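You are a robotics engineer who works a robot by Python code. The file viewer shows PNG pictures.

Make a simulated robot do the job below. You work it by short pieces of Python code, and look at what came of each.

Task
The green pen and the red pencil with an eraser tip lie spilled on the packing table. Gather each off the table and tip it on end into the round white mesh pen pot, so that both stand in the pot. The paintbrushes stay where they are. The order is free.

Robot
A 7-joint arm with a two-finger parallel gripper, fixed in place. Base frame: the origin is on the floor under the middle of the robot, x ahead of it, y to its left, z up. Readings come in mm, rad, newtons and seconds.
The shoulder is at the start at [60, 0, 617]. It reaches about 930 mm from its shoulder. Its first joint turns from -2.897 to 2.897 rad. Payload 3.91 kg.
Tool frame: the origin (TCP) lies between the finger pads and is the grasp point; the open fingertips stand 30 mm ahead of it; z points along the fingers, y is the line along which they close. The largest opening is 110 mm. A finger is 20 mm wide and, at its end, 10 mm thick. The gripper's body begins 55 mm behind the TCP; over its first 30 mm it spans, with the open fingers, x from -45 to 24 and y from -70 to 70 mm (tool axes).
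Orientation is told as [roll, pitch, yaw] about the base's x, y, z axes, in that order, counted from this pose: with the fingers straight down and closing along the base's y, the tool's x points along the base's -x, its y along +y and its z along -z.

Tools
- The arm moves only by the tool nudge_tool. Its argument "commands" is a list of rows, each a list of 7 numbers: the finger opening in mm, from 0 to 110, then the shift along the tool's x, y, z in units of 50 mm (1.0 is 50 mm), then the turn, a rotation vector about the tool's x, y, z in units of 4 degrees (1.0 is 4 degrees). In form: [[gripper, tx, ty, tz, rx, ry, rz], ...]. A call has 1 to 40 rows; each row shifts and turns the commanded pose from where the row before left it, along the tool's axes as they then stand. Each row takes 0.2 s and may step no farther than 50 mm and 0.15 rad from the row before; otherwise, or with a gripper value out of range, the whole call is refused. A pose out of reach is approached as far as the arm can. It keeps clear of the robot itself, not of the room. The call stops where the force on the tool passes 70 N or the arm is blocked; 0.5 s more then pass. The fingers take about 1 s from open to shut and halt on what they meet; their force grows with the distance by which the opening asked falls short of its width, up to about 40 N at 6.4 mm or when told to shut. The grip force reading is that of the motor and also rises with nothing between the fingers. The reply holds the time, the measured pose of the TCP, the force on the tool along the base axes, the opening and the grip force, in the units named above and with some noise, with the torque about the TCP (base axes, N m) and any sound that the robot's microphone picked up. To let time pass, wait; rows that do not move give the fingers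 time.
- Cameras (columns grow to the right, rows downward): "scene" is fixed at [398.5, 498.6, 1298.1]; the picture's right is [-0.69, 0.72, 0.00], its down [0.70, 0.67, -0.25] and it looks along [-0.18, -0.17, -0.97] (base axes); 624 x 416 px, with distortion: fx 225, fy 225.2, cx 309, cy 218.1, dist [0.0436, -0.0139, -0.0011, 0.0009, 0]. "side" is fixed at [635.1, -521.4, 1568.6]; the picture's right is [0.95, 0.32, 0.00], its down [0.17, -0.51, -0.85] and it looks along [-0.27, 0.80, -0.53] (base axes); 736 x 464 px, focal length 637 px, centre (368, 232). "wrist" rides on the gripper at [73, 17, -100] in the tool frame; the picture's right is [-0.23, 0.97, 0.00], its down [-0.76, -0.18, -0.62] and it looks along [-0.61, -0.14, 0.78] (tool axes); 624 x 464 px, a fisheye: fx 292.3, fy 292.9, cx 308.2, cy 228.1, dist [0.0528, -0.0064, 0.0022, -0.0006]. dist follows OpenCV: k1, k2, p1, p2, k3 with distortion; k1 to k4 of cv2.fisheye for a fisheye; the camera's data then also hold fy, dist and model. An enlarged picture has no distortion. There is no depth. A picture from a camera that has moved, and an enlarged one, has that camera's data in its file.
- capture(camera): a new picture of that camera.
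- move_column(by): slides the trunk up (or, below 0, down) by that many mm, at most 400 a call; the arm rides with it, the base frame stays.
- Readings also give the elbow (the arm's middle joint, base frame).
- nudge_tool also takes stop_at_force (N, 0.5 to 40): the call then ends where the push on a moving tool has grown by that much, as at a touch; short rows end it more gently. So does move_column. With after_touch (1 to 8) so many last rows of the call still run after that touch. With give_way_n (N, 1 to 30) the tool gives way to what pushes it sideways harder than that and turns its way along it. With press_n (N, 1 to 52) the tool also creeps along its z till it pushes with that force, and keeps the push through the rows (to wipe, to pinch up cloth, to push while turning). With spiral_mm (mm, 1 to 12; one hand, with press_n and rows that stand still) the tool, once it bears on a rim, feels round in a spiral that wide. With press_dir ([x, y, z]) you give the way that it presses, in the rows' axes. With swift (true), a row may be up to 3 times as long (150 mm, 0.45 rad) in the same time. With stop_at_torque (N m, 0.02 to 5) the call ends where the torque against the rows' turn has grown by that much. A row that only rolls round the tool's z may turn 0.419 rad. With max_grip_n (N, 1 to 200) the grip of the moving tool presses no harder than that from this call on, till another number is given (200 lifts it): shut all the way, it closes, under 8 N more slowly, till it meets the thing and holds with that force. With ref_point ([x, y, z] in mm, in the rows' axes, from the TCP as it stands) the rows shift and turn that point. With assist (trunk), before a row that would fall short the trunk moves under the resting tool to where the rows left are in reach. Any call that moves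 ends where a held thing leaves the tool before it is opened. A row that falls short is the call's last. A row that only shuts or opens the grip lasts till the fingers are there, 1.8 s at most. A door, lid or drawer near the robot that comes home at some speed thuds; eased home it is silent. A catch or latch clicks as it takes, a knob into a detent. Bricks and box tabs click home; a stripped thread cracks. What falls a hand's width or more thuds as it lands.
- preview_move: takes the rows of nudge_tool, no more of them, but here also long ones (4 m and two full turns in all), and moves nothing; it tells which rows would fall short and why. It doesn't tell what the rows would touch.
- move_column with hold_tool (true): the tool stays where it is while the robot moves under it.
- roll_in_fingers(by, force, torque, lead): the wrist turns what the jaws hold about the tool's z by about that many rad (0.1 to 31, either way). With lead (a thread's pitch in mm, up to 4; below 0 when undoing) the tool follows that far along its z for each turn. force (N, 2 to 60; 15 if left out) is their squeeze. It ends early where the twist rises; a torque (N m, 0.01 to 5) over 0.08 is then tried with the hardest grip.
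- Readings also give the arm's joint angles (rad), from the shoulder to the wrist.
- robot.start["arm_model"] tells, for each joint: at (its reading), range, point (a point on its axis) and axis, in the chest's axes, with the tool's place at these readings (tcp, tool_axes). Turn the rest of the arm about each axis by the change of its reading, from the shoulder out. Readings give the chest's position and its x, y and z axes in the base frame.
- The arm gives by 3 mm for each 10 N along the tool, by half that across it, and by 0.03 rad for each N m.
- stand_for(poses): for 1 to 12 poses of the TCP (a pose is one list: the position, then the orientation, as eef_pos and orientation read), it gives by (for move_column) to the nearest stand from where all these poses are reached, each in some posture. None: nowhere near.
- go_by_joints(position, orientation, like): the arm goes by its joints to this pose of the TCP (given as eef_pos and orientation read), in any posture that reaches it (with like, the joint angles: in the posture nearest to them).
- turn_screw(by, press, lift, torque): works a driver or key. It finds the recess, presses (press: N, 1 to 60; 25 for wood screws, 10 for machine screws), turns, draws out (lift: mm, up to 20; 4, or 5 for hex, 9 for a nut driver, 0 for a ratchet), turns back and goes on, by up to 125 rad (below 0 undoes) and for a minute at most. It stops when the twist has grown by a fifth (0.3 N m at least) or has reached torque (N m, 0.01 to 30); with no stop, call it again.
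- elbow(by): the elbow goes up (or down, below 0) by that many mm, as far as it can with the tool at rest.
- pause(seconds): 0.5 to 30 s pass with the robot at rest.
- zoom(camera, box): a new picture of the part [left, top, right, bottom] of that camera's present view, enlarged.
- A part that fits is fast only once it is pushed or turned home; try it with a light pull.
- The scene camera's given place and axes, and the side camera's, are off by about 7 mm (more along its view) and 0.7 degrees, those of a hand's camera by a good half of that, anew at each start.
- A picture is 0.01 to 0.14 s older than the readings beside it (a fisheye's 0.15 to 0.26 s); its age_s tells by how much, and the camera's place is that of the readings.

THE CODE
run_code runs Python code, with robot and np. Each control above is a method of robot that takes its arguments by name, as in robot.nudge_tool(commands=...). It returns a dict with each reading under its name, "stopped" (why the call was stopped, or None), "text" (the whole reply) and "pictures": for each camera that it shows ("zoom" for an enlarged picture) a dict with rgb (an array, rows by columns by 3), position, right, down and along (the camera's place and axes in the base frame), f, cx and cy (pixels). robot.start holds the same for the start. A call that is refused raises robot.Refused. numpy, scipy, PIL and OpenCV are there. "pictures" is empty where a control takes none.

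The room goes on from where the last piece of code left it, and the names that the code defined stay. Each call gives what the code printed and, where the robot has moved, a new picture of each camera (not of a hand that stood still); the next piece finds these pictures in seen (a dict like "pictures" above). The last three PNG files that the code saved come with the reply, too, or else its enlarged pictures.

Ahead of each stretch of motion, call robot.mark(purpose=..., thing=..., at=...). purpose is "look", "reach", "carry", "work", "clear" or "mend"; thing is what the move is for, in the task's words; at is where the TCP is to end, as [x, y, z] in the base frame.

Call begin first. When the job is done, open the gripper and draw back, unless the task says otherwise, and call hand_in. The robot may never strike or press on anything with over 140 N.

Request:
begin()

```text
The code runs in /workdir/runs/start0.
time: 0.0
eef_pos: [15.2, 425.4, 944.4]
orientation: [-0.003, -0.001, 0.003]
wrist_force: [-0.1, 0.0, 0.1]
torque: [0.02, 0.0, 0.05]
width: 110.1
finger_force: 0.0
joint angles: [-1.841, 0.241, -0.248, 0.906, 0.065, 1.998, 1.627]
elbow: [35.2, 121.5, 973.8]
trunk travel left (down, up): [-172.0, 18.0]
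chest position: [-0.3, 2.7, 617.4]
chest axes: [[1.0, 0.0004, 0.0007], [-0.0004, 1.0, -0.0033], [-0.0007, 0.0033, 1.0]]
at 0 s; pictures: scene, wrist, side
```

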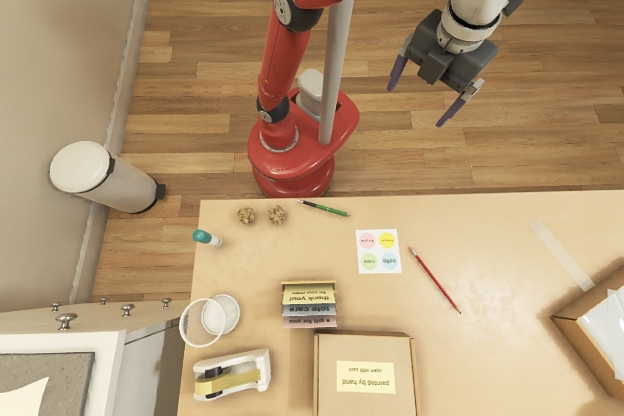

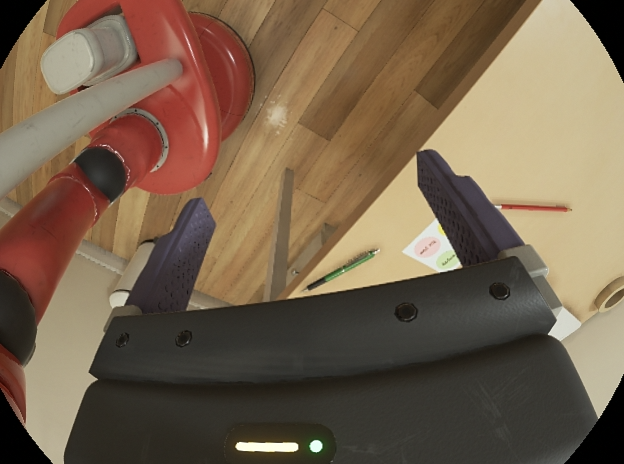

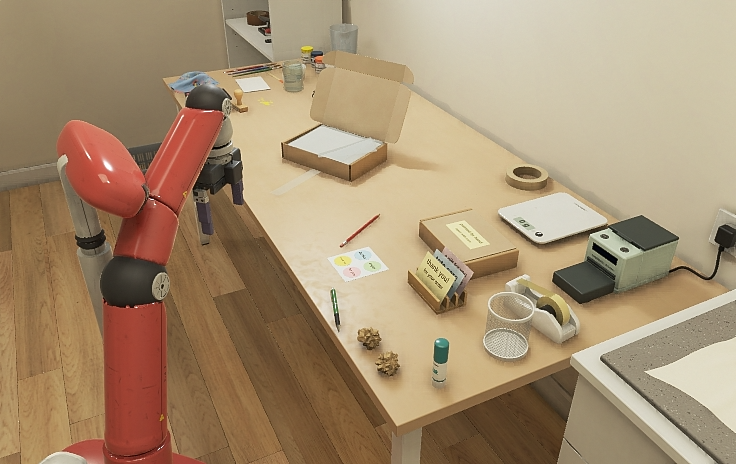

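```python
print({k:(v if k!='pictures' else None) for k,v in robot.start.items()})
for c,p in robot.start['pictures'].items():
    print(c,{k:v for k,v in p.items() if k!='rgb'})
from PIL import Image
Z={}
def zoom(name,cam,box):
    r=robot.zoom(camera=cam,box=box)
    p=r['pictures']['zoom']
    Z[name]=p
    Image.fromarray(p['rgb']).save(name+'.png')
    print(name,p['rgb'].shape,{k:v for k,v in p.items() if k!='rgb'})
    return p
zoom('sc_pen','scene',[285,182,365,236])
zoom('sc_pencil','scene',[380,240,500,320])
zoom('sc_pot','scene',[165,280,270,350])
```

```text
{'stopped': None, 'text': 'time: 0.0\neef_pos: [15.2, 425.4, 944.4]\norientation: [-0.003, -0.001, 0.003]\nwrist_force: [-0.1, 0.0, 0.1]\ntorque: [0.02, 0.0, 0.05]\nwidth: 110.1\nfinger_force: 0.0\njoint angles: [-1.841, 0.241, -0.248, 0.906, 0.065, 1.998, 1.627]\nelbow: [35.2, 121.5, 973.8]\ntrunk travel left (down, up): [-172.0, 18.0]\nchest position: [-0.3, 2.7, 617.4]\nchest axes: [[1.0, 0.0004, 0.0007], [-0.0004, 1.0, -0.0033], [-0.0007, 0.0033, 1.0]]', 'time': 0.0, 'eef_pos': [15.2, 425.4, 944.4], 'orientation': [-0.003, -0.001, 0.003], 'wrist_force': [-0.1, 0.0, 0.1], 'torque': [0.02, 0.0, 0.05], 'width': 110.1, 'finger_force': 0.0, 'joint angles': [-1.841, 0.241, -0.248, 0.906, 0.065, 1.998, 1.627], 'elbow': [35.2, 121.5, 973.8], 'trunk travel left (down, up)': [-172.0, 18.0], 'chest position': [-0.3, 2.7, 617.4], 'chest axes': [[1.0, 0.0004, 0.0007], [-0.0004, 1.0, -0.0033], [-0.0007, 0.0033, 1.0]], 'pictures': None, 'arm_model': {'at': [-1.84097, 0.2412, -0.24714, 0.90565, 0.0637, 1.99875, 1.62612], 'range': [[-2.86234, 2.86234], [-1.46608, 2.05949], [-2.56563, 2.56563], [0.03491, 2.56563], [-2.86234, 2.86234], [-2.00713, 2.00713], [-3.00197, 3.00197]], 'point': [[60.3, -1.5, -167.3], [60.4, -2.0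, 0.2], [53.3, 23.5, 109.3], [36.2, 120.0, 355.3], [29.0, 204.1, 436.2], [17.0, 417.1, 535.0], [17.0, 417.5, 465.0]], 'axis': [[-0.0007, 0.0033, -1.0], [-0.9637, -0.2669, -0.0002], [-0.0631, 0.2271, 0.9718], [-0.9979, -0.0296, -0.0579], [-0.0512, 0.906, 0.4201], [-0.9984, -0.0564, -0.0001], [-0.0003, 0.0056, -1.0]], 'slides': [False, False, False, False, False, False, False], 'tcp': [16.9, 418.2, 330.0], 'tool_axes': [[-1.0, -0.0011, 0.0003], [-0.0011, 1.0, 0.0056], [-0.0003, 0.0056, -1.0]]}}
scene {'position': array([ 398.5,  498.6, 1298.1]), 'right': array([-0.6922,  0.7217,  0.    ]), 'down': array([ 0.6989,  0.6703, -0.2495]), 'along': array([-0.1801, -0.1727, -0.9684]), 'f': 225.0, 'cx': 309.0, 'cy': 218.1, 'fy': 225.2, 'dist': array([ 0.0436, -0.0139, -0.0011,  0.0009,  0.    ]), 'model': 'radial', 'age_s': 0.025}
wrist {'position': array([ -58.4,  442.7, 1043.8]), 'right': array([ 2.249e-01,  9.744e-01, -5.000e-04]), 'down': array([ 0.7611, -0.1753,  0.6245]), 'along': array([ 0.6085, -0.1409, -0.7809]), 'f': 292.3, 'cx': 308.2, 'cy': 228.1, 'fy': 292.9, 'dist': array([ 0.0528, -0.0064,  0.0022, -0.0006]), 'model': 'fisheye', 'age_s': 0.245}
side {'position': array([ 635.1, -521.4, 1568.6]), 'right': array([0.9483, 0.3175, 0.    ]), 'down': array([ 0.1697, -0.5068, -0.8452]), 'along': array([-0.2683,  0.8015, -0.5344]), 'f': 637.4, 'cx': 368.0, 'cy': 232.0, 'age_s': 0.031}
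sc_pen (414, 624, 3) {'position': array([ 398.5,  498.6, 1298.1]), 'right': array([-0.6922,  0.7217,  0.    ]), 'down': array([ 0.6989,  0.6703, -0.2495]), 'along': array([-0.1801, -0.1727, -0.9684]), 'f': 1726.7, 'cx': 189.6, 'cy': 276.2, 'age_s': 0.025}
sc_pencil (414, 624, 3) {'position': array([ 398.5,  498.6, 1298.1]), 'right': array([-0.6922,  0.7217,  0.    ]), 'down': array([ 0.6989,  0.6703, -0.2495]), 'along': array([-0.1801, -0.1727, -0.9684]), 'f': 1175.3, 'cx': -357.7, 'cy': -112.3, 'age_s': 0.025}
sc_pot (414, 624, 3) {'position': array([ 398.5,  498.6, 1298.1]), 'right': array([-0.6922,  0.7217,  0.    ]), 'down': array([ 0.6989,  0.6703, -0.2495]), 'along': array([-0.1801, -0.1727, -0.9684]), 'f': 1344.2, 'cx': 850.9, 'cy': -364.4, 'age_s': 0.025}
at 0 s; pictures: sc_pen.png, sc_pencil.png, sc_pot.png
```

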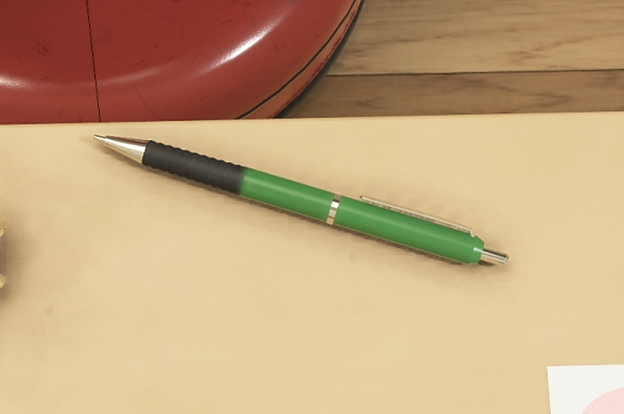

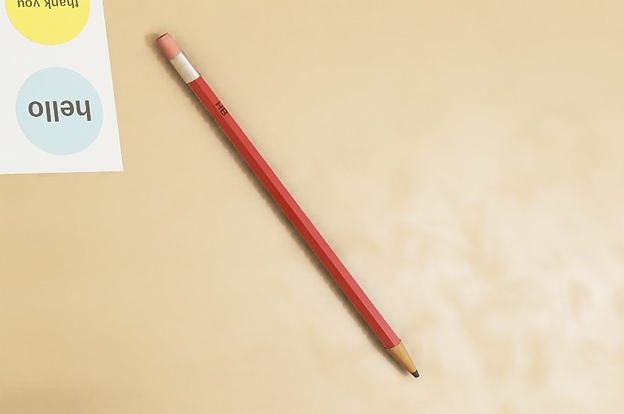

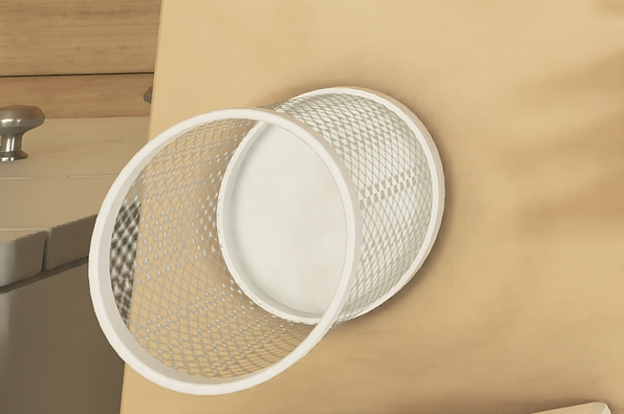

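```python
zoom('sd_pen','side',[275,270,398,348])
zoom('sd_pencil','side',[300,205,423,283])
zoom('sd_pot','side',[445,285,568,363])
```

```text
sd_pen (464, 736, 3) {'position': array([ 635.1, -521.4, 1568.6]), 'right': array([0.9483, 0.3175, 0.    ]), 'down': array([ 0.1697, -0.5068, -0.8452]), 'along': array([-0.2683,  0.8015, -0.5344]), 'f': 3791.8, 'cx': 555.4, 'cy': -226.1, 'age_s': 0.031}
sd_pencil (464, 736, 3) {'position': array([ 635.1, -521.4, 1568.6]), 'right': array([0.9483, 0.3175, 0.    ]), 'down': array([ 0.1697, -0.5068, -0.8452]), 'along': array([-0.2683,  0.8015, -0.5344]), 'f': 3791.8, 'cx': 406.7, 'cy': 160.6, 'age_s': 0.031}
sd_pot (464, 736, 3) {'position': array([ 635.1, -521.4, 1568.6]), 'right': array([0.9483, 0.3175, 0.    ]), 'down': array([ 0.1697, -0.5068, -0.8452]), 'along': array([-0.2683,  0.8015, -0.5344]), 'f': 3791.8, 'cx': -455.9, 'cy': -315.3, 'age_s': 0.031}
at 0 s; pictures: sd_pen.png, sd_pencil.png, sd_pot.png
```

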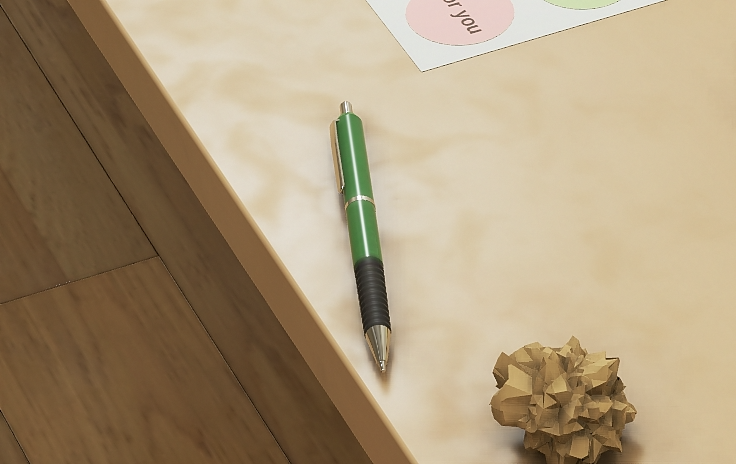

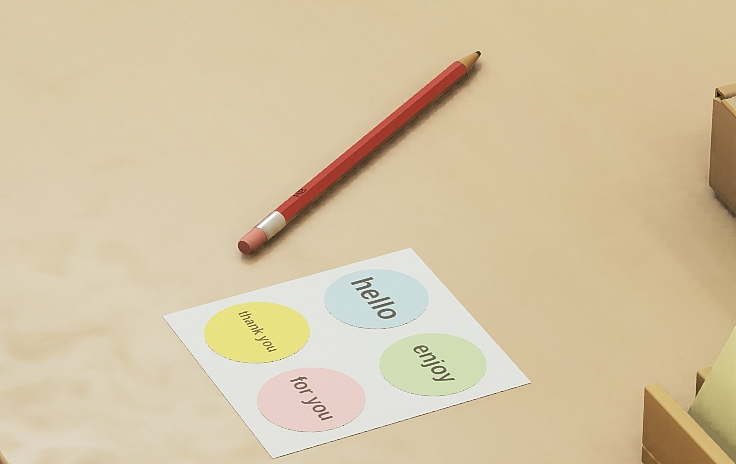

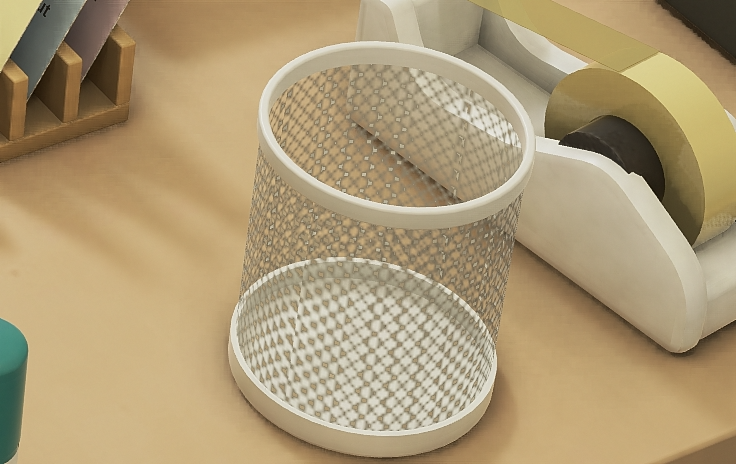

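```python
zoom('wr_pen','wrist',[290,230,394,308])
zoom('wr_pencil','wrist',[480,170,584,248])
zoom('sd_far','side',[160,10,400,160])
```

```text
wr_pen (624, 624, 3) {'position': array([ -58.4,  442.7, 1043.8]), 'right': array([ 2.249e-01,  9.744e-01, -5.000e-04]), 'down': array([ 0.7611, -0.1753,  0.6245]), 'along': array([ 0.6085, -0.1409, -0.7809]), 'f': 1682.8, 'cx': 106.6, 'cy': 65.6, 'age_s': 0.245}
wr_pencil (624, 624, 3) {'position': array([ -58.4,  442.7, 1043.8]), 'right': array([ 2.249e-01,  9.744e-01, -5.000e-04]), 'down': array([ 0.7611, -0.1753,  0.6245]), 'along': array([ 0.6085, -0.1409, -0.7809]), 'f': 964.5, 'cx': -630.2, 'cy': 399.1, 'age_s': 0.245}
sd_far (464, 736, 3) {'position': array([ 635.1, -521.4, 1568.6]), 'right': array([0.9483, 0.3175, 0.    ]), 'down': array([ 0.1697, -0.5068, -0.8452]), 'along': array([-0.2683,  0.8015, -0.5344]), 'f': 1954.7, 'cx': 637.9, 'cy': 682.8, 'age_s': 0.031}
at 0 s; pictures: wr_pen.png, wr_pencil.png, sd_far.png
```

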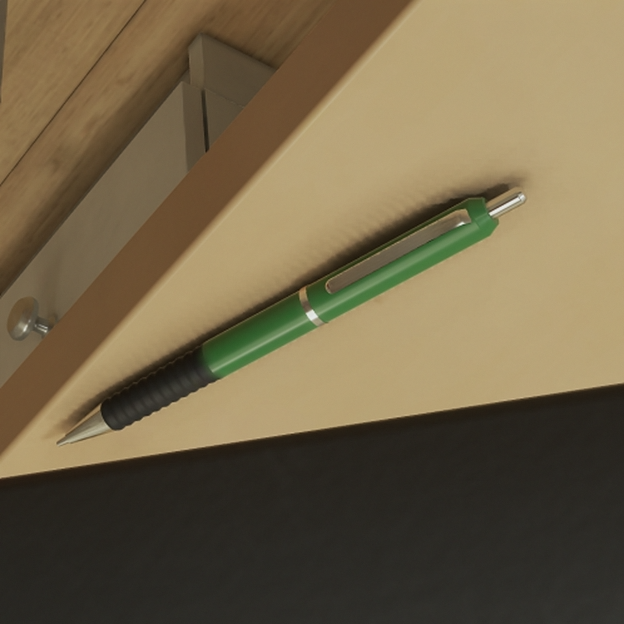

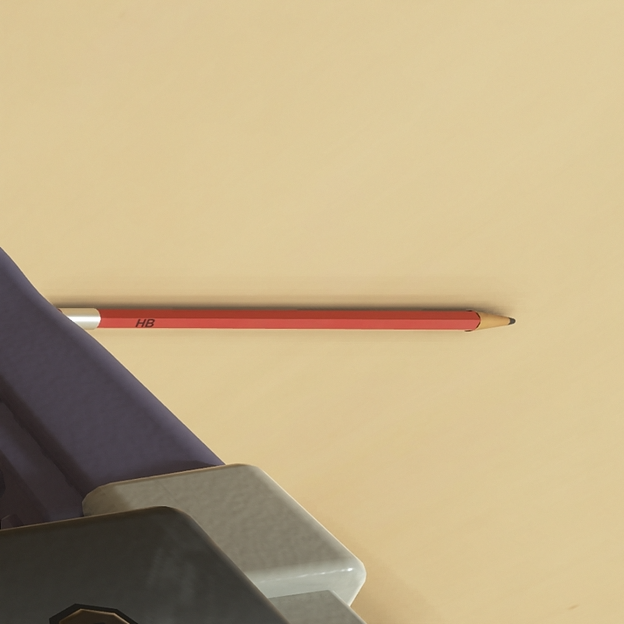

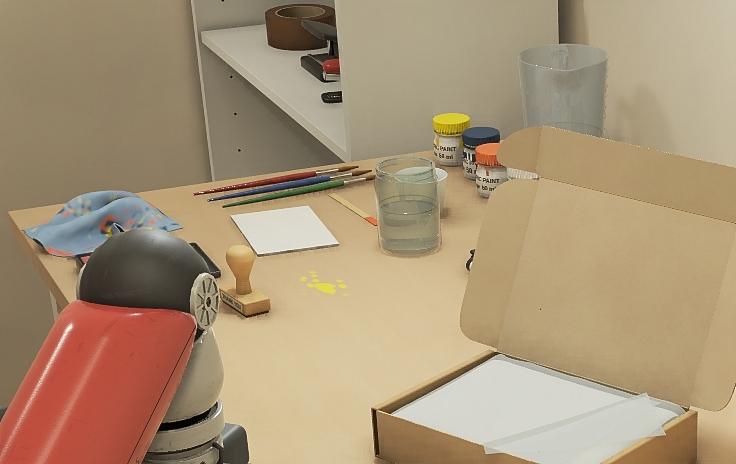

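```python
def ray(p,u,v):
    d=p['along']+p['right']*(u-p['cx'])/p['f']+p['down']*(v-p['cy'])/p.get('fy',p['f'])
    return np.array(p['position'],float), d/np.linalg.norm(d)
def tri(obs):
    A=np.zeros((3,3));b=np.zeros(3);rs=[]
    for n,u,v in obs:
        o,d=ray(Z[n],u,v);M=np.eye(3)-np.outer(d,d);A+=M;b+=M@o;rs.append((o,M))
    x=np.linalg.solve(A,b)
    return x,[round(float(np.linalg.norm(M@(x-o))),1) for o,M in rs]
def onz(n,u,v,z):
    o,d=ray(Z[n],u,v);return o+d*(z-o[2])/d[2]
def proj(p,X):
    d=np.asarray(X)-p['position'];z=d@p['along']
    return np.stack([p['cx']+p['f']*(d@p['right'])/z,p['cy']+p.get('fy',p['f'])*(d@p['down'])/z],-1)
np.set_printoptions(precision=3,suppress=True)
pts={'pen_tip':[('sc_pen',94,136),('sd_pen',383,373),('wr_pen',57,445)],
'pen_btn':[('sc_pen',508,260),('sd_pen',345,102),('wr_pen',525,197)],
'pen_ring':[('sc_pen',333,209),('sd_pen',360,203),('wr_pen',313,306)],
'pcl_tip':[('sc_pencil',418,377),('sd_pencil',480,52),('wr_pencil',516,321)],
'pcl_end':[('sc_pencil',162,37),('sd_pencil',245,247)],
'pcl_fer':[('sc_pencil',194,80),('sd_pencil',281,216),('wr_pencil',100,318)],
'stk':[('sc_pencil',123,170),('sd_pencil',411,248)],
'stk2':[('sc_pen',547,366),('sd_pencil',273,458)],
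}
for k,o in pts.items(): print(k,*tri(o), tri(o[:2]))
```

```text
pen_tip [287.01  345.876 754.047] [2.4, 3.5, 4.1] (array([285.151, 344.641, 750.52 ]), [1.3, 1.3])
pen_btn [223.709 474.023 755.238] [2.1, 3.0, 3.8] (array([222.374, 472.868, 752.609]), [1.3, 1.3])
pen_ring [249.833 421.069 755.387] [1.6, 2.0, 2.8] (array([248.952, 419.911, 753.824]), [0.8, 0.8])
pcl_tip [224.19  797.226 752.88 ] [2.8, 3.3, 3.9] (array([224.536, 795.678, 751.566]), [2.3, 2.3])
pcl_end [183.118 625.275 751.355] [1.8, 1.8] (array([183.118, 625.275, 751.355]), [1.8, 1.8])
pcl_fer [188.986 650.374 753.478] [3.2, 2.8, 4.3] (array([189.746, 647.482, 753.462]), [2.0, 2.0])
stk [242.442 650.628 747.312] [2.1, 2.1] (array([242.442, 650.628, 747.312]), [2.1, 2.1])
stk2 [238.978 505.3   747.155] [1.6, 1.6] (array([238.978, 505.3  , 747.155]), [1.6, 1.6])
at 0 s; pictures: none, as the robot has not moved
```

```python
from scipy.optimize import least_squares
# outer rim points
rim_sc=[(89,270),(100,212),(130,160),(180,123),(238,108),(290,118),(335,155),(358,205),(358,260),(335,320),(290,367),(240,391),(200,395),(150,381),(110,342)]
rim_sd=[(260,112),(275,75),(315,50),(370,41),(430,49),(490,77),(525,112),(536,145)]
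base_sc=[(343,87),(390,97),(425,130),(444,180),(438,235),(410,282),(370,310),(300,95)]
base_sd=[(229,350),(240,392),(285,433),(340,453),(385,457),(440,446),(480,415),(497,375)]
def circres(n,ps,c,z,r):
    return [np.linalg.norm(onz(n,u,v,z)[:2]-c)-r for u,v in ps]
f=lambda x:circres('sc_pot',rim_sc,x[:2],x[2],x[3])+circres('sd_pot',rim_sd,x[:2],x[2],x[3])
s=least_squares(f,[600,400,850,42]);print(s.x,np.round(s.fun,1))
f=lambda x:circres('sc_pot',base_sc,x[:2],x[2],x[3])+circres('sd_pot',base_sd,x[:2],x[2],x[3])
s=least_squares(f,[600,400,750,42]);print(s.x,np.round(s.fun,1))
for n,ps,z in [('sc_pot',base_sc,749),('sd_pot',base_sd,749),('sc_pot',rim_sc,847),('sd_pot',rim_sd,847)]:
    s=least_squares(lambda x:circres(n,ps,x[:2],z,x[2]),[600,400,42]);print(n,z,s.x)
zoom('sc_area','scene',[150,190,430,376])
zoom('sd_area','side',[330,190,690,417])
```

```text
[593.438 412.937 841.572  41.852] [ 0.   0.   0.4  0.   0.3  0.7  0.8  1.1  0.6  0.1 -0.7 -0.8 -0.7 -0.4
 -0.4 -2.1 -1.4 -0.4  0.5  0.9  0.4  0.4  0.5]
[594.068 412.442 746.677  41.901] [-0.1  0.4 -0.1  0.3  0.4  0.2 -0.5  0.5 -1.4 -0.2  0.5  0.4  0.1 -0.5
 -1.   1. ]
sc_pot 749 [592.943 412.766  41.724]
sd_pot 749 [594.518 409.419  41.398]
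sc_pot 847 [590.488 413.771  41.438]
sd_pot 847 [594.653 407.498  40.629]
sc_area (414, 624, 3) {'position': array([ 398.5,  498.6, 1298.1]), 'right': array([-0.692,  0.722,  0.   ]), 'down': array([ 0.699,  0.67 , -0.249]), 'along': array([-0.18 , -0.173, -0.968]), 'f': 507.6, 'cx': 353.6, 'cy': 63.2, 'age_s': 0.025}
sd_area (464, 736, 3) {'position': array([ 635.1, -521.4, 1568.6]), 'right': array([0.948, 0.318, 0.   ]), 'down': array([ 0.17 , -0.507, -0.845]), 'along': array([-0.268,  0.801, -0.534]), 'f': 1302.9, 'cx': 77.7, 'cy': 85.9, 'age_s': 0.031}
at 0 s; pictures: sc_area.png, sd_area.png
```

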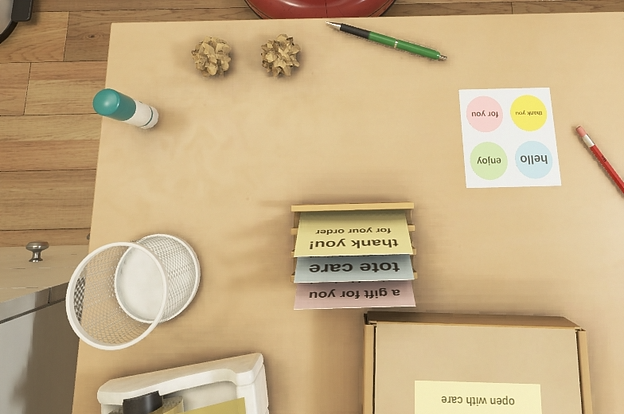

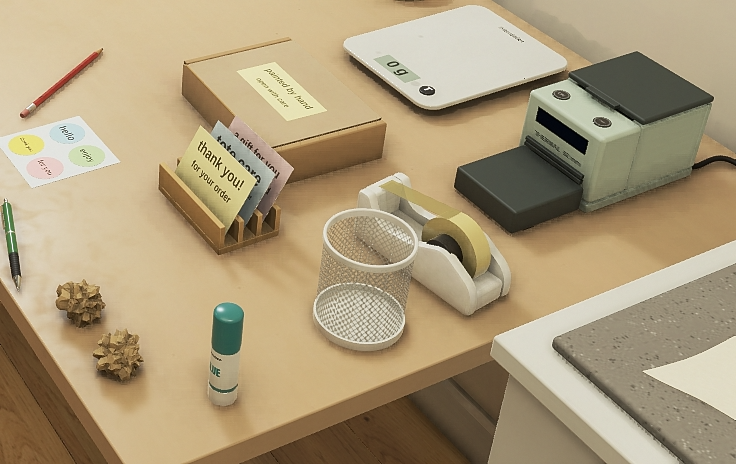

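```python
obs={'glue_top':[('sc_area',106,101),('sd_area',228,311)],
'card_y_r':[('sc_area',294,256),('sd_area',255,179)],
'card_y_l':[('sc_area',412,253),('sd_area',201,125)],
'card_p_r':[('sc_area',294,309),('sd_area',293,168)],
'card_p_l':[('sc_area',416,306),('sd_area',237,117)],
'ball1':[('sc_area',281,56),('sd_area',80,302)],
'ball2':[('sc_area',211,57),('sd_area',118,354)],
'boxc':[('sc_area',364,323),('sd_area',386,122)],
'boxc2':[('sc_area',586,331),('sd_area',184,63)],
}
for k,o in obs.items(): print(k,*tri(o))
print('table corner',onz('sc_area',111,23,748),onz('sc_area',620,12,748),onz('sc_area',73,412,748))
zoom('sc_grip','scene',[360,0,560,134])
zoom('sd_grip','side',[120,100,360,252])
zoom('wr_full','wrist',[100,100,560,400])
```

```text
glue_top [496.047 279.489 842.319] [0.8, 0.8]
card_y_r [474.25  497.486 818.804] [0.6, 0.6]
card_y_l [400.976 571.714 818.696] [1.8, 1.8]
card_p_r [505.222 528.519 817.594] [1.0, 1.0]
card_p_l [431.333 604.485 814.104] [2.1, 2.1]
ball1 [348.421 339.502 759.736] [0.7, 0.7]
ball2 [402.039 285.076 760.621] [0.3, 0.3]
boxc [526.645 587.67  835.307] [59.2, 59.2]
boxc2 [341.052 736.821 786.673] [2.2, 2.2]
table corner [453.807 167.655 748.   ] [ 40.482 579.347 748.   ] [728.025 445.004 748.   ]
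sc_grip (414, 624, 3) {'position': array([ 398.5,  498.6, 1298.1]), 'right': array([-0.692,  0.722,  0.   ]), 'down': array([ 0.699,  0.67 , -0.249]), 'along': array([-0.18 , -0.173, -0.968]), 'f': 714.4, 'cx': -150.7, 'cy': 670.4, 'age_s': 0.025}
sd_grip (464, 736, 3) {'position': array([ 635.1, -521.4, 1568.6]), 'right': array([0.948, 0.318, 0.   ]), 'down': array([ 0.17 , -0.507, -0.845]), 'along': array([-0.268,  0.801, -0.534]), 'f': 1945.8, 'cx': 758.7, 'cy': 402.9, 'age_s': 0.031}
wr_full (624, 624, 3) {'position': array([ -58.4,  442.7, 1043.8]), 'right': array([ 0.225,  0.974, -0.001]), 'down': array([ 0.761, -0.175,  0.625]), 'along': array([ 0.609, -0.141, -0.781]), 'f': 280.7, 'cx': 266.6, 'cy': 274.8, 'age_s': 0.245}
at 0 s; pictures: sc_grip.png, sd_grip.png, wr_full.png
```

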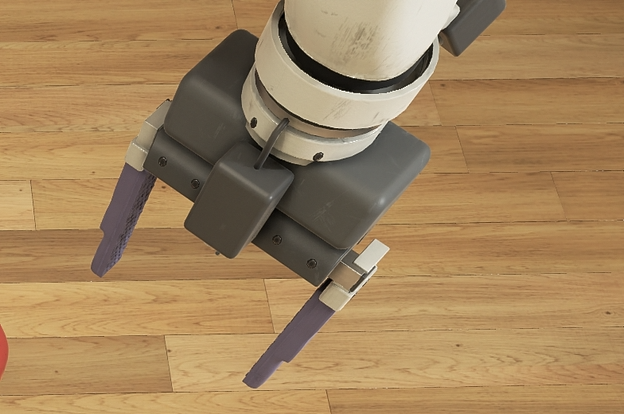

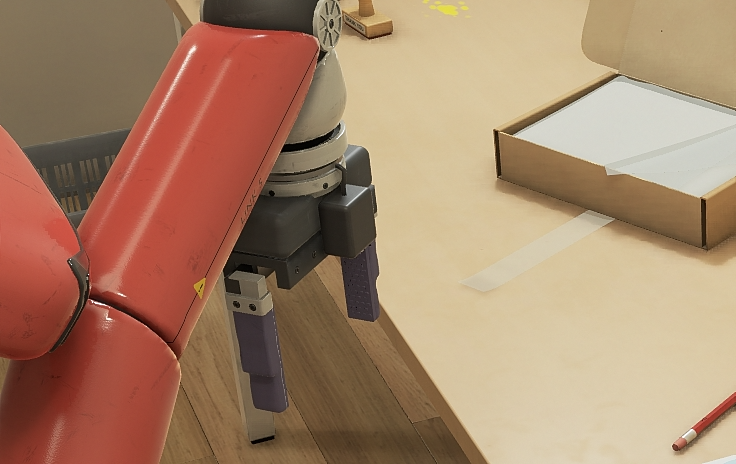

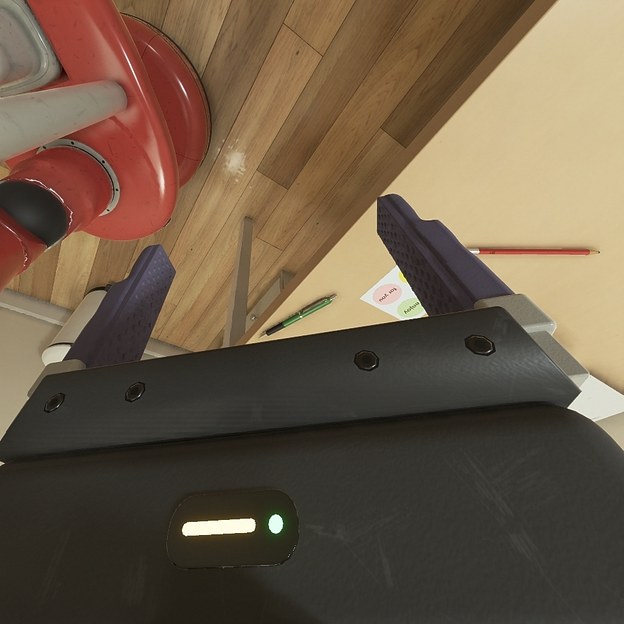

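```python
from scipy.spatial.transform import Rotation as Rot, Slerp
R0=np.diag([-1.,1,-1])
def R_of(o): return Rot.from_euler('xyz',o).as_matrix()@R0
def o_of(R): return Rot.from_matrix(R@R0.T).as_euler('xyz')
AM=robot.start['arm_model']
CH=np.array(robot.start['chest position']);CA=np.array(robot.start['chest axes']).T
lo,hi=np.array(AM['range']).T
def fk(q,all=False):
    R=np.eye(3);t=np.zeros(3);P=[]
    for i in range(7):
        a=np.array(AM['axis'][i]);a/=np.linalg.norm(a);p=np.array(AM['point'][i])
        P.append(CH+CA@(R@p+t))
        Ri=Rot.from_rotvec(a*(q[i]-AM['at'][i])).as_matrix()
        t=R@(p-Ri@p)+t;R=R@Ri
    pos=CH+CA@(R@np.array(AM['tcp'])+t);Rt=CA@R@np.array(AM['tool_axes']).T
    return (pos,Rt,np.array(P)) if all else (pos,Rt)
def ik(p,R,q0):
    def f(q):
        a,B=fk(q)
        return np.r_[a-p,200*Rot.from_matrix(B@R.T).as_rotvec(),0.5*(q-q0)]
    s=least_squares(f,np.clip(q0,lo+1e-3,hi-1e-3),bounds=(lo,hi))
    return s.x,np.linalg.norm(s.fun[:6])
q_start=np.array(robot.start['joint angles'])
print(fk(q_start))
DN=np.array([0,0,-1.]);rad=np.radians
def unit(v): v=np.array(v,float);return v/np.linalg.norm(v)
def Rgr(a,n,th,s):
    # a: direction to the low end, n: direction that was 'down' at the grasp; s=+1: camera toward a
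    z=np.sin(th)*a+np.cos(th)*n;x=s*(np.cos(th)*a-np.sin(th)*n)
    return np.c_[x,np.cross(z,x),z]
def Rrel(az,lam,th,s):
    h=np.array([np.cos(az),np.sin(az),0])
    a=DN*np.cos(lam)-h*np.sin(lam);n=h*np.cos(lam)+DN*np.sin(lam)
    return Rgr(a,n,th,s),a,h
a_pen=unit([63,-128,0]);a_pcl=unit([41.4,170.4,0])
for s in (1,-1):
  for th in (20,30):
    R=Rgr(a_pen,DN,rad(th),s);p=np.array([251,418,754])-27*R[:,2]
    q0=q_start.copy();q0[6]=-0.7 if s==1 else 2.4
    q,e=ik(p,R,q0);print('pen',s,th,q,round(e,1))
    for az in (0,20,40,60,80):
        R,a,h=Rrel(rad(az),rad(12),rad(th),s);p=np.array([593,413,755])-84*a-27*R[:,2]
        q2,e=ik(p,R,q);print('   rel',az,q2,round(e,1))
for s in (1,-1):
  for th in (30,):
    R=Rgr(a_pcl,DN,rad(th),s);p=np.array([196,680,752])-27*R[:,2]
    q0=q_start.copy();q0[6]=2.9 if s==1 else 0
    q,e=ik(p,R,q0);print('pcl',s,th,q,round(e,1))
    for az in (-20,0,20,40,60,80):
        R,a,h=Rrel(rad(az),rad(8),rad(th),s);p=np.array([593,413,755])-120*a-27*R[:,2]
        q1=q.copy();q1[6]=0 if s==1 else (2.6 if az>35 else -2.6)
        q2,e=ik(p,R,q1);print('   rel',az,q2,round(e,1))
```

```text
(array([ 16.249, 422.081, 946.026]), array([[-1.   , -0.   , -0.001],
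       [-0.   ,  1.   ,  0.003],
       [ 0.001,  0.003, -1.   ]]))
pen 1 20 [-1.551  0.376 -0.42   1.28  -0.12   1.739 -0.895] 0.0
   rel 0 [-1.494  0.695 -1.22   1.172  0.108  0.777  0.649] 0.0
   rel 20 [-1.44   0.494 -1.039  1.344  0.264  0.529  0.186] 0.0
   rel 40 [-1.089  0.345 -0.611  1.392  0.582  0.495 -0.457] 0.0
   rel 60 [-0.862  0.382 -0.485  1.317  1.008  0.773 -1.053] 0.0
   rel 80 [-0.648  0.501 -0.354  1.114  1.125  1.137 -1.301] 0.0
pen 1 30 [-1.571  0.459 -0.414  1.206 -0.22   1.856 -0.89 ] 0.0
   rel 0 [-1.272  0.642 -0.927  0.964  0.039  1.024  0.641] 0.0
   rel 20 [-1.231  0.503 -0.821  1.138  0.204  0.814  0.212] 0.0
   rel 40 [-1.036  0.427 -0.611  1.184  0.473  0.788 -0.315] 0.0
   rel 60 [-0.824  0.454 -0.455  1.111  0.754  0.965 -0.795] 0.0
   rel 80 [-0.611  0.565 -0.276  0.904  0.869  1.246 -1.081] 0.0
pen -1 20 [-1.555  0.377 -0.427  1.28  -0.118  1.738  2.245] 0.0
   rel 0 [-1.425  1.327 -2.22   1.322  1.571  1.212  3.002] 29.1
   rel 20 [-1.56   0.673 -1.395  1.345  0.781  0.633  3.002] 0.0
   rel 40 [-1.093  0.346 -0.617  1.392  0.587  0.495  2.681] 0.0
   rel 60 [-0.866  0.383 -0.492  1.317  1.011  0.775  2.087] 0.0
   rel 80 [-0.651  0.502 -0.361  1.114  1.128  1.139  1.84 ] 0.0
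pen -1 30 [-1.576  0.46  -0.422  1.206 -0.217  1.855  2.249] 0.0
   rel 0 [-1.352  1.265 -2.217  1.205  1.571  1.385  3.002] 38.8
   rel 20 [-1.434  0.781 -1.491  1.139  0.916  0.989  3.002] 0.0
   rel 40 [-1.04   0.428 -0.618  1.184  0.478  0.789  2.823] 0.0
   rel 60 [-0.828  0.454 -0.462  1.111  0.758  0.966  2.344] 0.0
   rel 80 [-0.615  0.565 -0.283  0.904  0.873  1.248  2.059] 0.0
pcl 1 30 [-1.664  0.604 -0.546  1.01   0.369  1.078  3.002] 0.0
   rel -20 [-1.07   0.886 -1.017  0.36   0.06   1.513  0.909] 0.0
   rel 0 [-1.323  0.679 -1.098  0.904  0.152  1.041  0.583] 0.0
   rel 20 [-1.296  0.511 -0.946  1.099  0.272  0.814  0.177] 0.0
   rel 40 [-1.088  0.416 -0.699  1.15   0.532  0.788 -0.341] 0.0
   rel 60 [-0.863  0.445 -0.545  1.069  0.843  0.988 -0.817] 0.0
   rel 80 [-0.636  0.572 -0.379  0.833  0.991  1.297 -1.077] 0.0
pcl -1 30 [-1.548  0.575 -0.313  1.009  0.196  1.057 -0.055] 0.0
   rel -20 [-1.04   0.854 -0.772  0.366 -0.168  1.513 -2.189] 0.0
   rel 0 [-1.221  0.594 -0.789  0.905 -0.137  1.04  -2.427] 0.0
   rel 20 [-1.138  0.438 -0.628  1.1   -0.005  0.799 -2.813] 0.0
   rel 40 [-1.027  0.397 -0.594  1.15   0.456  0.772  2.84 ] 0.0
   rel 60 [-0.78   0.427 -0.4    1.069  0.755  0.957  2.36 ] 0.0
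   rel 80 [-0.554  0.559 -0.203  0.834  0.876  1.258  2.095] 0.0
at 0 s; pictures: none, as the robot has not moved
```

```python
from scipy.interpolate import CubicSpline, PchipInterpolator
ST={'p':np.array(robot.start['eef_pos']),'R':R_of(robot.start['orientation']),'g':110.,'q':q_start}
LOG=[]
def upd(r):
    ST['p']=np.array(r['eef_pos']);ST['R']=R_of(r['orientation']);ST['q']=np.array(r['joint angles']);LOG.append(r)
    print(r['text'])
def rows_from(poses,p0=None,Rs=None):
    p=ST['p'] if p0 is None else p0;R=ST['R'] if Rs is None else Rs;rows=[]
    for P,Q,g in poses:
        rows.append([float(g),*(R.T@(P-p)/50),*(Rot.from_matrix(R.T@Q).as_rotvec()/rad(4))]);p,R=P,Q
    return [[float(x) for x in r] for r in rows]
def sample(fun,vmax=35,wmax=0.11,ramp=2.5,nmin=2):
    us=np.linspace(0,1,401);ps=[fun(u) for u in us]
    c=[0]
    for A,B in zip(ps[:-1],ps[1:]):
        c.append(c[-1]+max(np.linalg.norm(B[0]-A[0])/vmax,Rot.from_matrix(A[1].T@B[1]).magnitude()/wmax,1e-9))
    c=np.array(c);L=c[-1];n=nmin
    while True:
        k=np.arange(n)+0.5;w=np.minimum(1,np.minimum(k,n-k)/ramp)
        if w.sum()>=L: break
        n+=1
    s=np.cumsum(w)/w.sum()*L
    return [fun(np.interp(x,c,us)) for x in s]
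def slerp(A,B,u): return A@Rot.from_rotvec(u*Rot.from_matrix(A.T@B).as_rotvec()).as_matrix()
def sm(u,a=0,b=1):
    t=np.clip((u-a)/(b-a),0,1);return t*t*(3-2*t)
def Ryt(az,tilt):
    # tool x toward azimuth az; tilt>0 swings the fingers toward az
    d=np.array([np.cos(az),np.sin(az),0]);return Rgr(d,DN,tilt,1)
def bez(P,u):
    P=[np.array(x,float) for x in P]
    while len(P)>1: P=[(1-u)*a+u*b for a,b in zip(P[:-1],P[1:])]
    return P[0]
TH=rad(30)
az_pen=np.arctan2(-a_pen[1],-a_pen[0])
Rg=Ryt(az_pen,-TH);print(np.allclose(Rg,Rgr(a_pen,DN,TH,-1)),np.degrees(az_pen))
corner=np.array([10,0,30.])
pg=np.array([250,420,750.])-Rg@corner
hov=pg+np.array([0,0,45])
p0=ST['p'].copy();Rs=ST['R'].copy()
def f(u):
    return bez([p0,[170,435,900],hov+[0,0,25],hov],u), Ryt(np.pi+(az_pen-np.pi)*u,-TH*sm(u,0.25,1)), 110+(40-110)*min(1,u*1.3)
poses=sample(f);rows=rows_from(poses);print(len(rows),pg,hov)
q=ST['q']
for P,Q,g in poses:
    q,e=ik(P,Q,q);print(P,q,round(e,1))
print(robot.preview_move(commands=rows_from(poses+[(pg,Rg,40)]))['text'])
```

```text
True 116.20583469552753
15 [247.2   425.688 780.981] [247.2   425.688 825.981]
[ 21.715 425.796 942.515] [-1.831  0.247 -0.254  0.909  0.067  1.992  1.627] 0.0
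[ 41.21  426.878 936.677] [-1.803  0.236 -0.273  0.946  0.068  1.968  1.628] 0.0
[ 73.513 428.318 926.283] [-1.758  0.223 -0.307  1.     0.071  1.928  1.634] 0.0
[105.516 429.278 914.95 ] [-1.714  0.217 -0.341  1.046  0.076  1.89   1.648] 0.0
[136.86  429.717 902.606] [-1.675  0.218 -0.375  1.086  0.073  1.852  1.674] 0.0
[163.049 429.656 891.058] [-1.656  0.229 -0.404  1.11   0.038  1.827  1.714] 0.0
[183.553 429.298 880.944] [-1.651  0.248 -0.429  1.123 -0.01   1.814  1.761] 0.0
[200.045 428.782 871.842] [-1.652  0.272 -0.451  1.128 -0.062  1.814  1.811] 0.0
[213.607 428.18  863.4  ] [-1.655  0.302 -0.473  1.126 -0.111  1.824  1.861] 0.0
[224.846 427.537 855.368] [-1.658  0.337 -0.496  1.118 -0.153  1.844  1.912] 0.0
[234.047 426.892 847.554] [-1.658  0.376 -0.518  1.106 -0.186  1.872  1.963] 0.0
[241.201 426.294 839.797] [-1.654  0.418 -0.54   1.089 -0.205  1.908  2.017] 0.0
[245.89  425.834 832.016] [-1.644  0.459 -0.56   1.069 -0.203  1.949  2.079] 0.0
[247.115 425.698 827.443] [-1.636  0.48  -0.572  1.058 -0.187  1.971  2.123] 0.0
[247.2   425.688 825.981] [-1.633  0.485 -0.575  1.056 -0.179  1.978  2.14 ] 0.0
every row is in reach
at 0 s; pictures: scene, wrist, side
```

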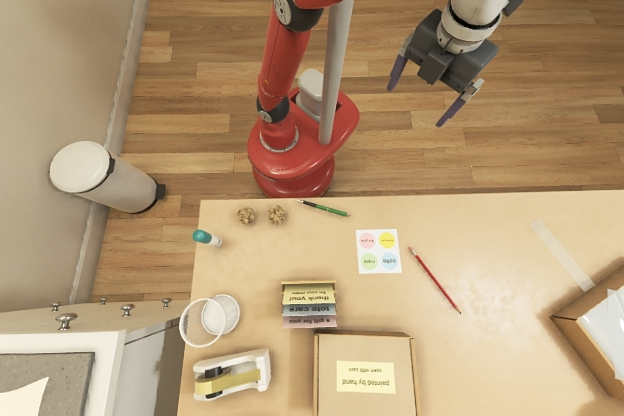

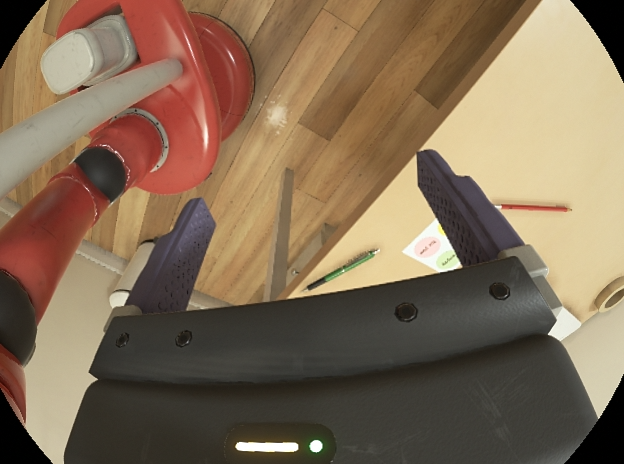

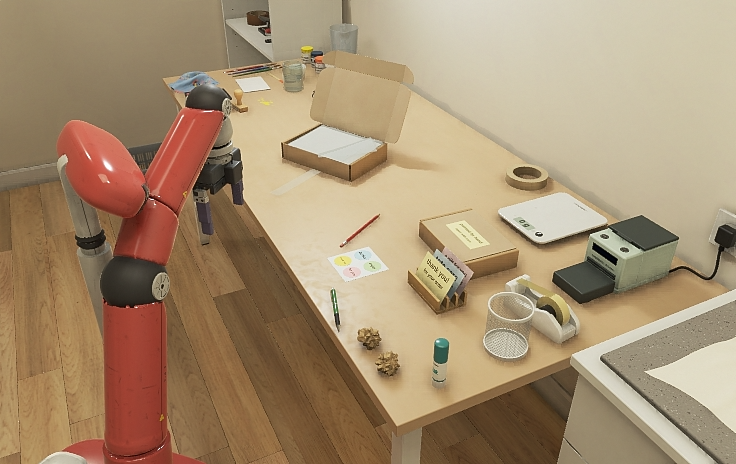

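```python
POSE={}
_zoom=zoom
def zoom(name,cam,box):
    r=robot.zoom(camera=cam,box=box);p=r['pictures']['zoom'];Z[name]=p;p['cam']=cam
    POSE[name]=(ST['p'].copy(),ST['R'].copy())
    Image.fromarray(p['rgb']).save(name+'.png');return p
for n in Z:
    POSE[n]=(ST['p'].copy(),ST['R'].copy());Z[n]['cam']={'sc':'scene','sd':'side','wr':'wrist'}[n[:2]]
zoom('wr0_stk','wrist',[385,205,465,285])
robot.mark(purpose='reach',thing='green pen',at=[float(x) for x in pg])
upd(robot.nudge_tool(commands=rows))
print(hov,o_of(Rg))
zoom('wr1','wrist',[190,60,430,300]);zoom('sd1','side',[250,220,410,340]);
```

```text
time: 4.1
eef_pos: [249.1, 425.3, 826.7]
orientation: [0.002, -0.522, -1.117]
wrist_force: [0.2, 0.0, 0.5]
torque: [0.03, 0.04, -0.02]
width: 40.3
finger_force: 0.1
joint angles: [-1.627, 0.471, -0.562, 1.063, -0.19, 1.974, 2.142]
elbow: [69.1, 197.4, 934.6]
joints allow a turn about the tool's z of: [1.222, -5.236]
trunk travel left (down, up): [-172.0, 18.0]
chest position: [0.2, 3.1, 617.0]
chest axes: [[1.0, 0.0, -0.0002], [0.0, 1.0, -0.0039], [0.0002, 0.0039, 1.0]]
[247.2   425.688 825.981] [ 0.    -0.524 -1.113]
at 4 s; pictures: scene, wrist, side, wr0_stk.png, wr1.png, sd1.png
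```

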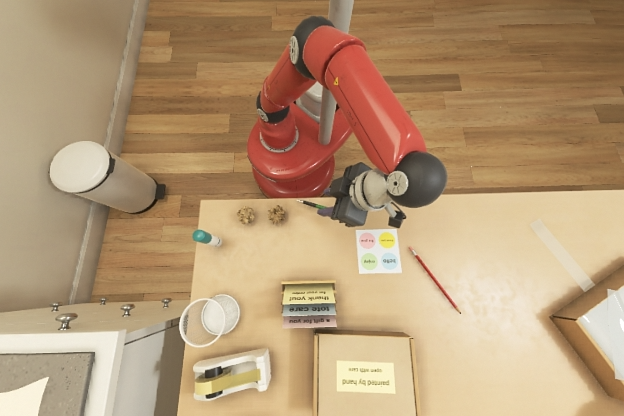

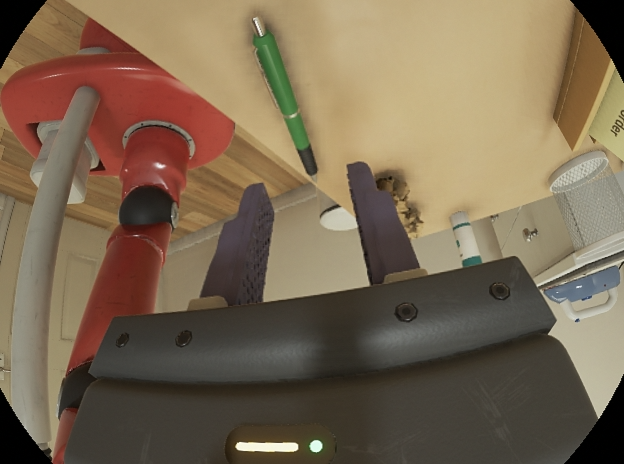

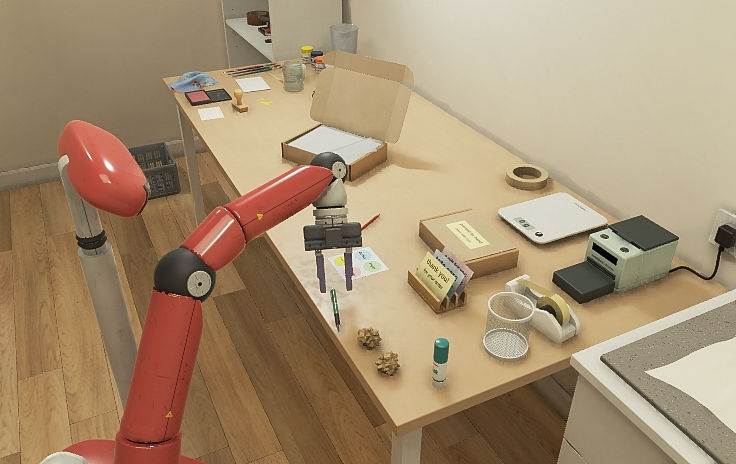

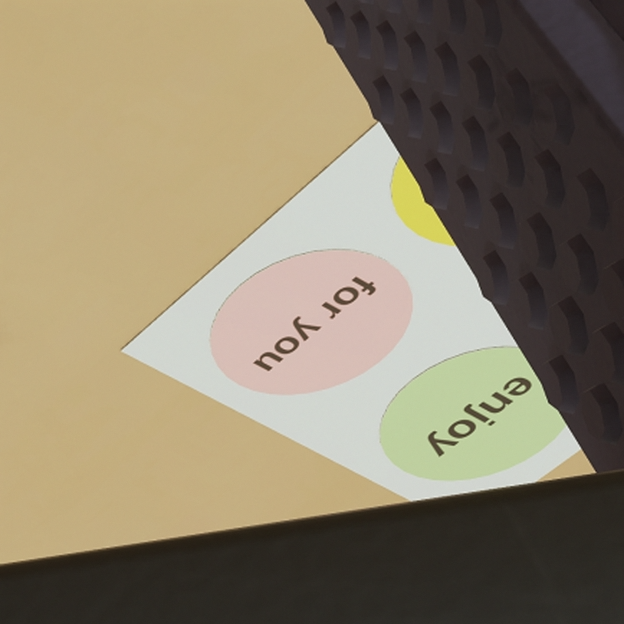

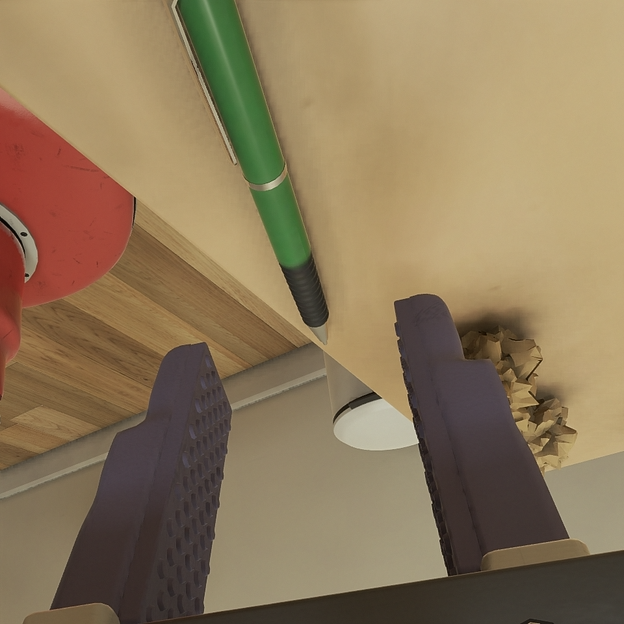

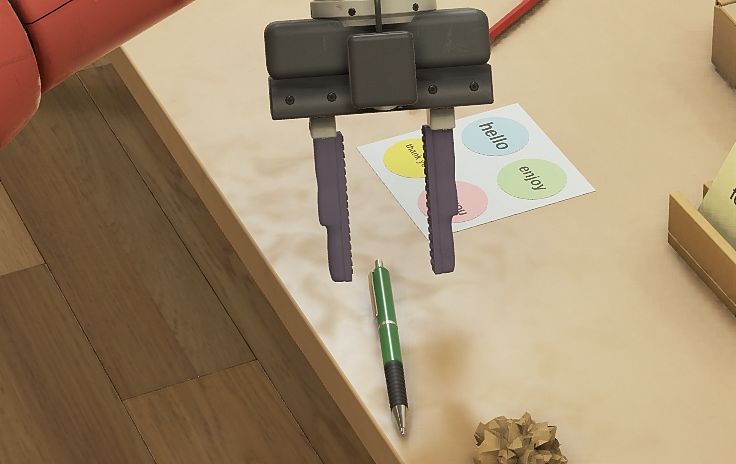

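```python
zoom('wr1_btn','wrist',[215,5,335,125]);zoom('wr1_tip','wrist',[240,110,380,250]);zoom('wr1_pot','wrist',[520,130,624,250]);
for n in ['wr1_btn','wr1_tip','wr1_pot']: print({k:v for k,v in Z[n].items() if k!='rgb'})
```

```text
{'position': array([213.4, 535.5, 876.3]), 'right': array([0.96 , 0.255, 0.118]), 'down': array([-0.009, -0.392,  0.92 ]), 'along': array([ 0.281, -0.884, -0.374]), 'f': 1067.0, 'cx': 465.1, 'cy': 1013.8, 'age_s': 0.23, 'cam': 'wrist'}
{'position': array([213.4, 535.5, 876.3]), 'right': array([0.96 , 0.255, 0.118]), 'down': array([-0.009, -0.392,  0.92 ]), 'along': array([ 0.281, -0.884, -0.374]), 'f': 1221.9, 'cx': 303.4, 'cy': 528.3, 'age_s': 0.23, 'cam': 'wrist'}
{'position': array([213.4, 535.5, 876.3]), 'right': array([0.96 , 0.255, 0.118]), 'down': array([-0.009, -0.392,  0.92 ]), 'along': array([ 0.281, -0.884, -0.374]), 'f': 693.2, 'cx': -593.2, 'cy': 460.5, 'age_s': 0.23, 'cam': 'wrist'}
at 4 s; pictures: wr1_btn.png, wr1_tip.png, wr1_pot.png
```

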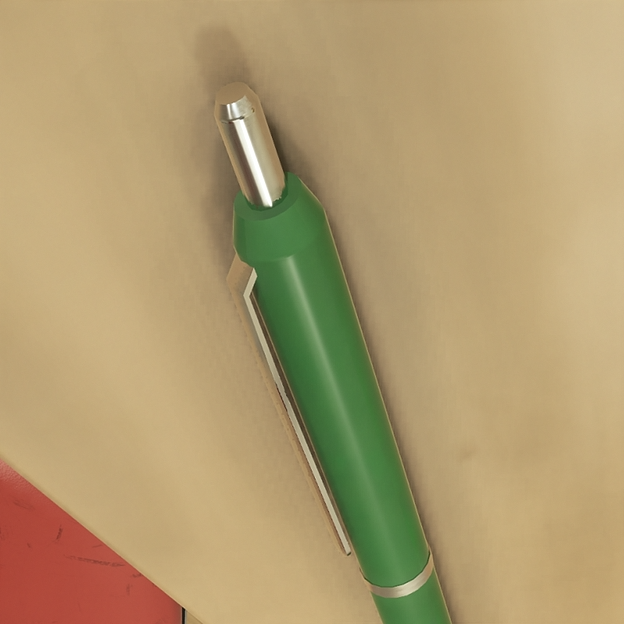

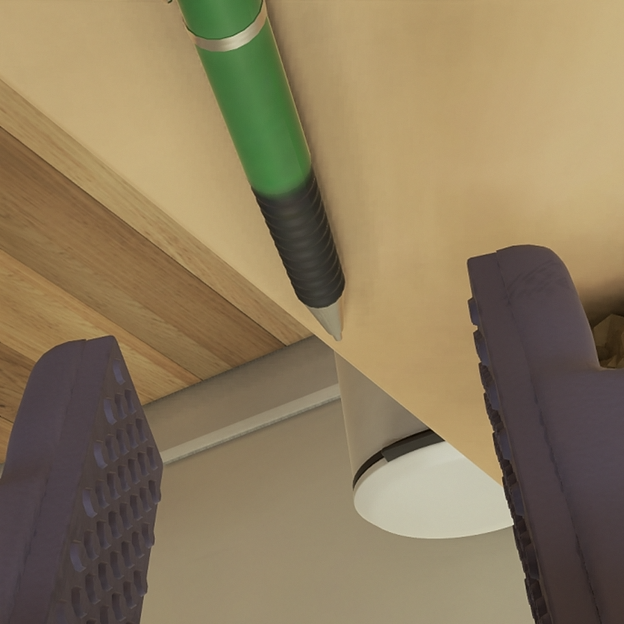

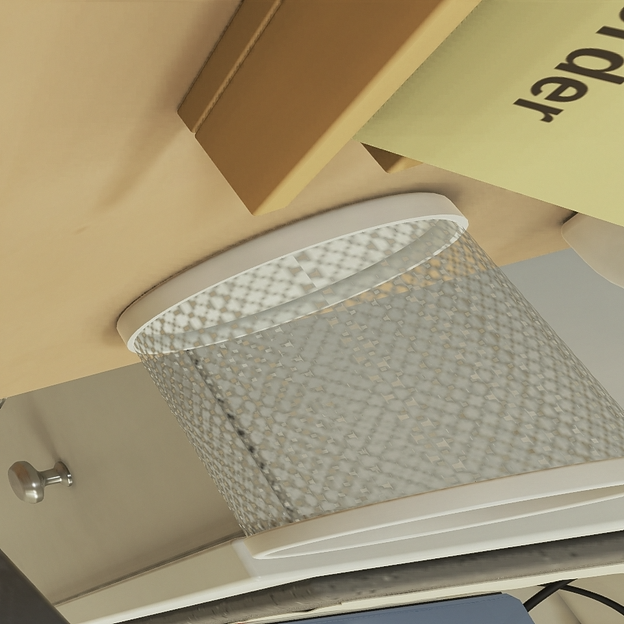

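```python
zoom('sc1_f','scene',[290,170,394,239]);zoom('sd1_f','side',[275,250,398,328]);
```

```text
at 4 s; pictures: sc1_f.png, sd1_f.png
```

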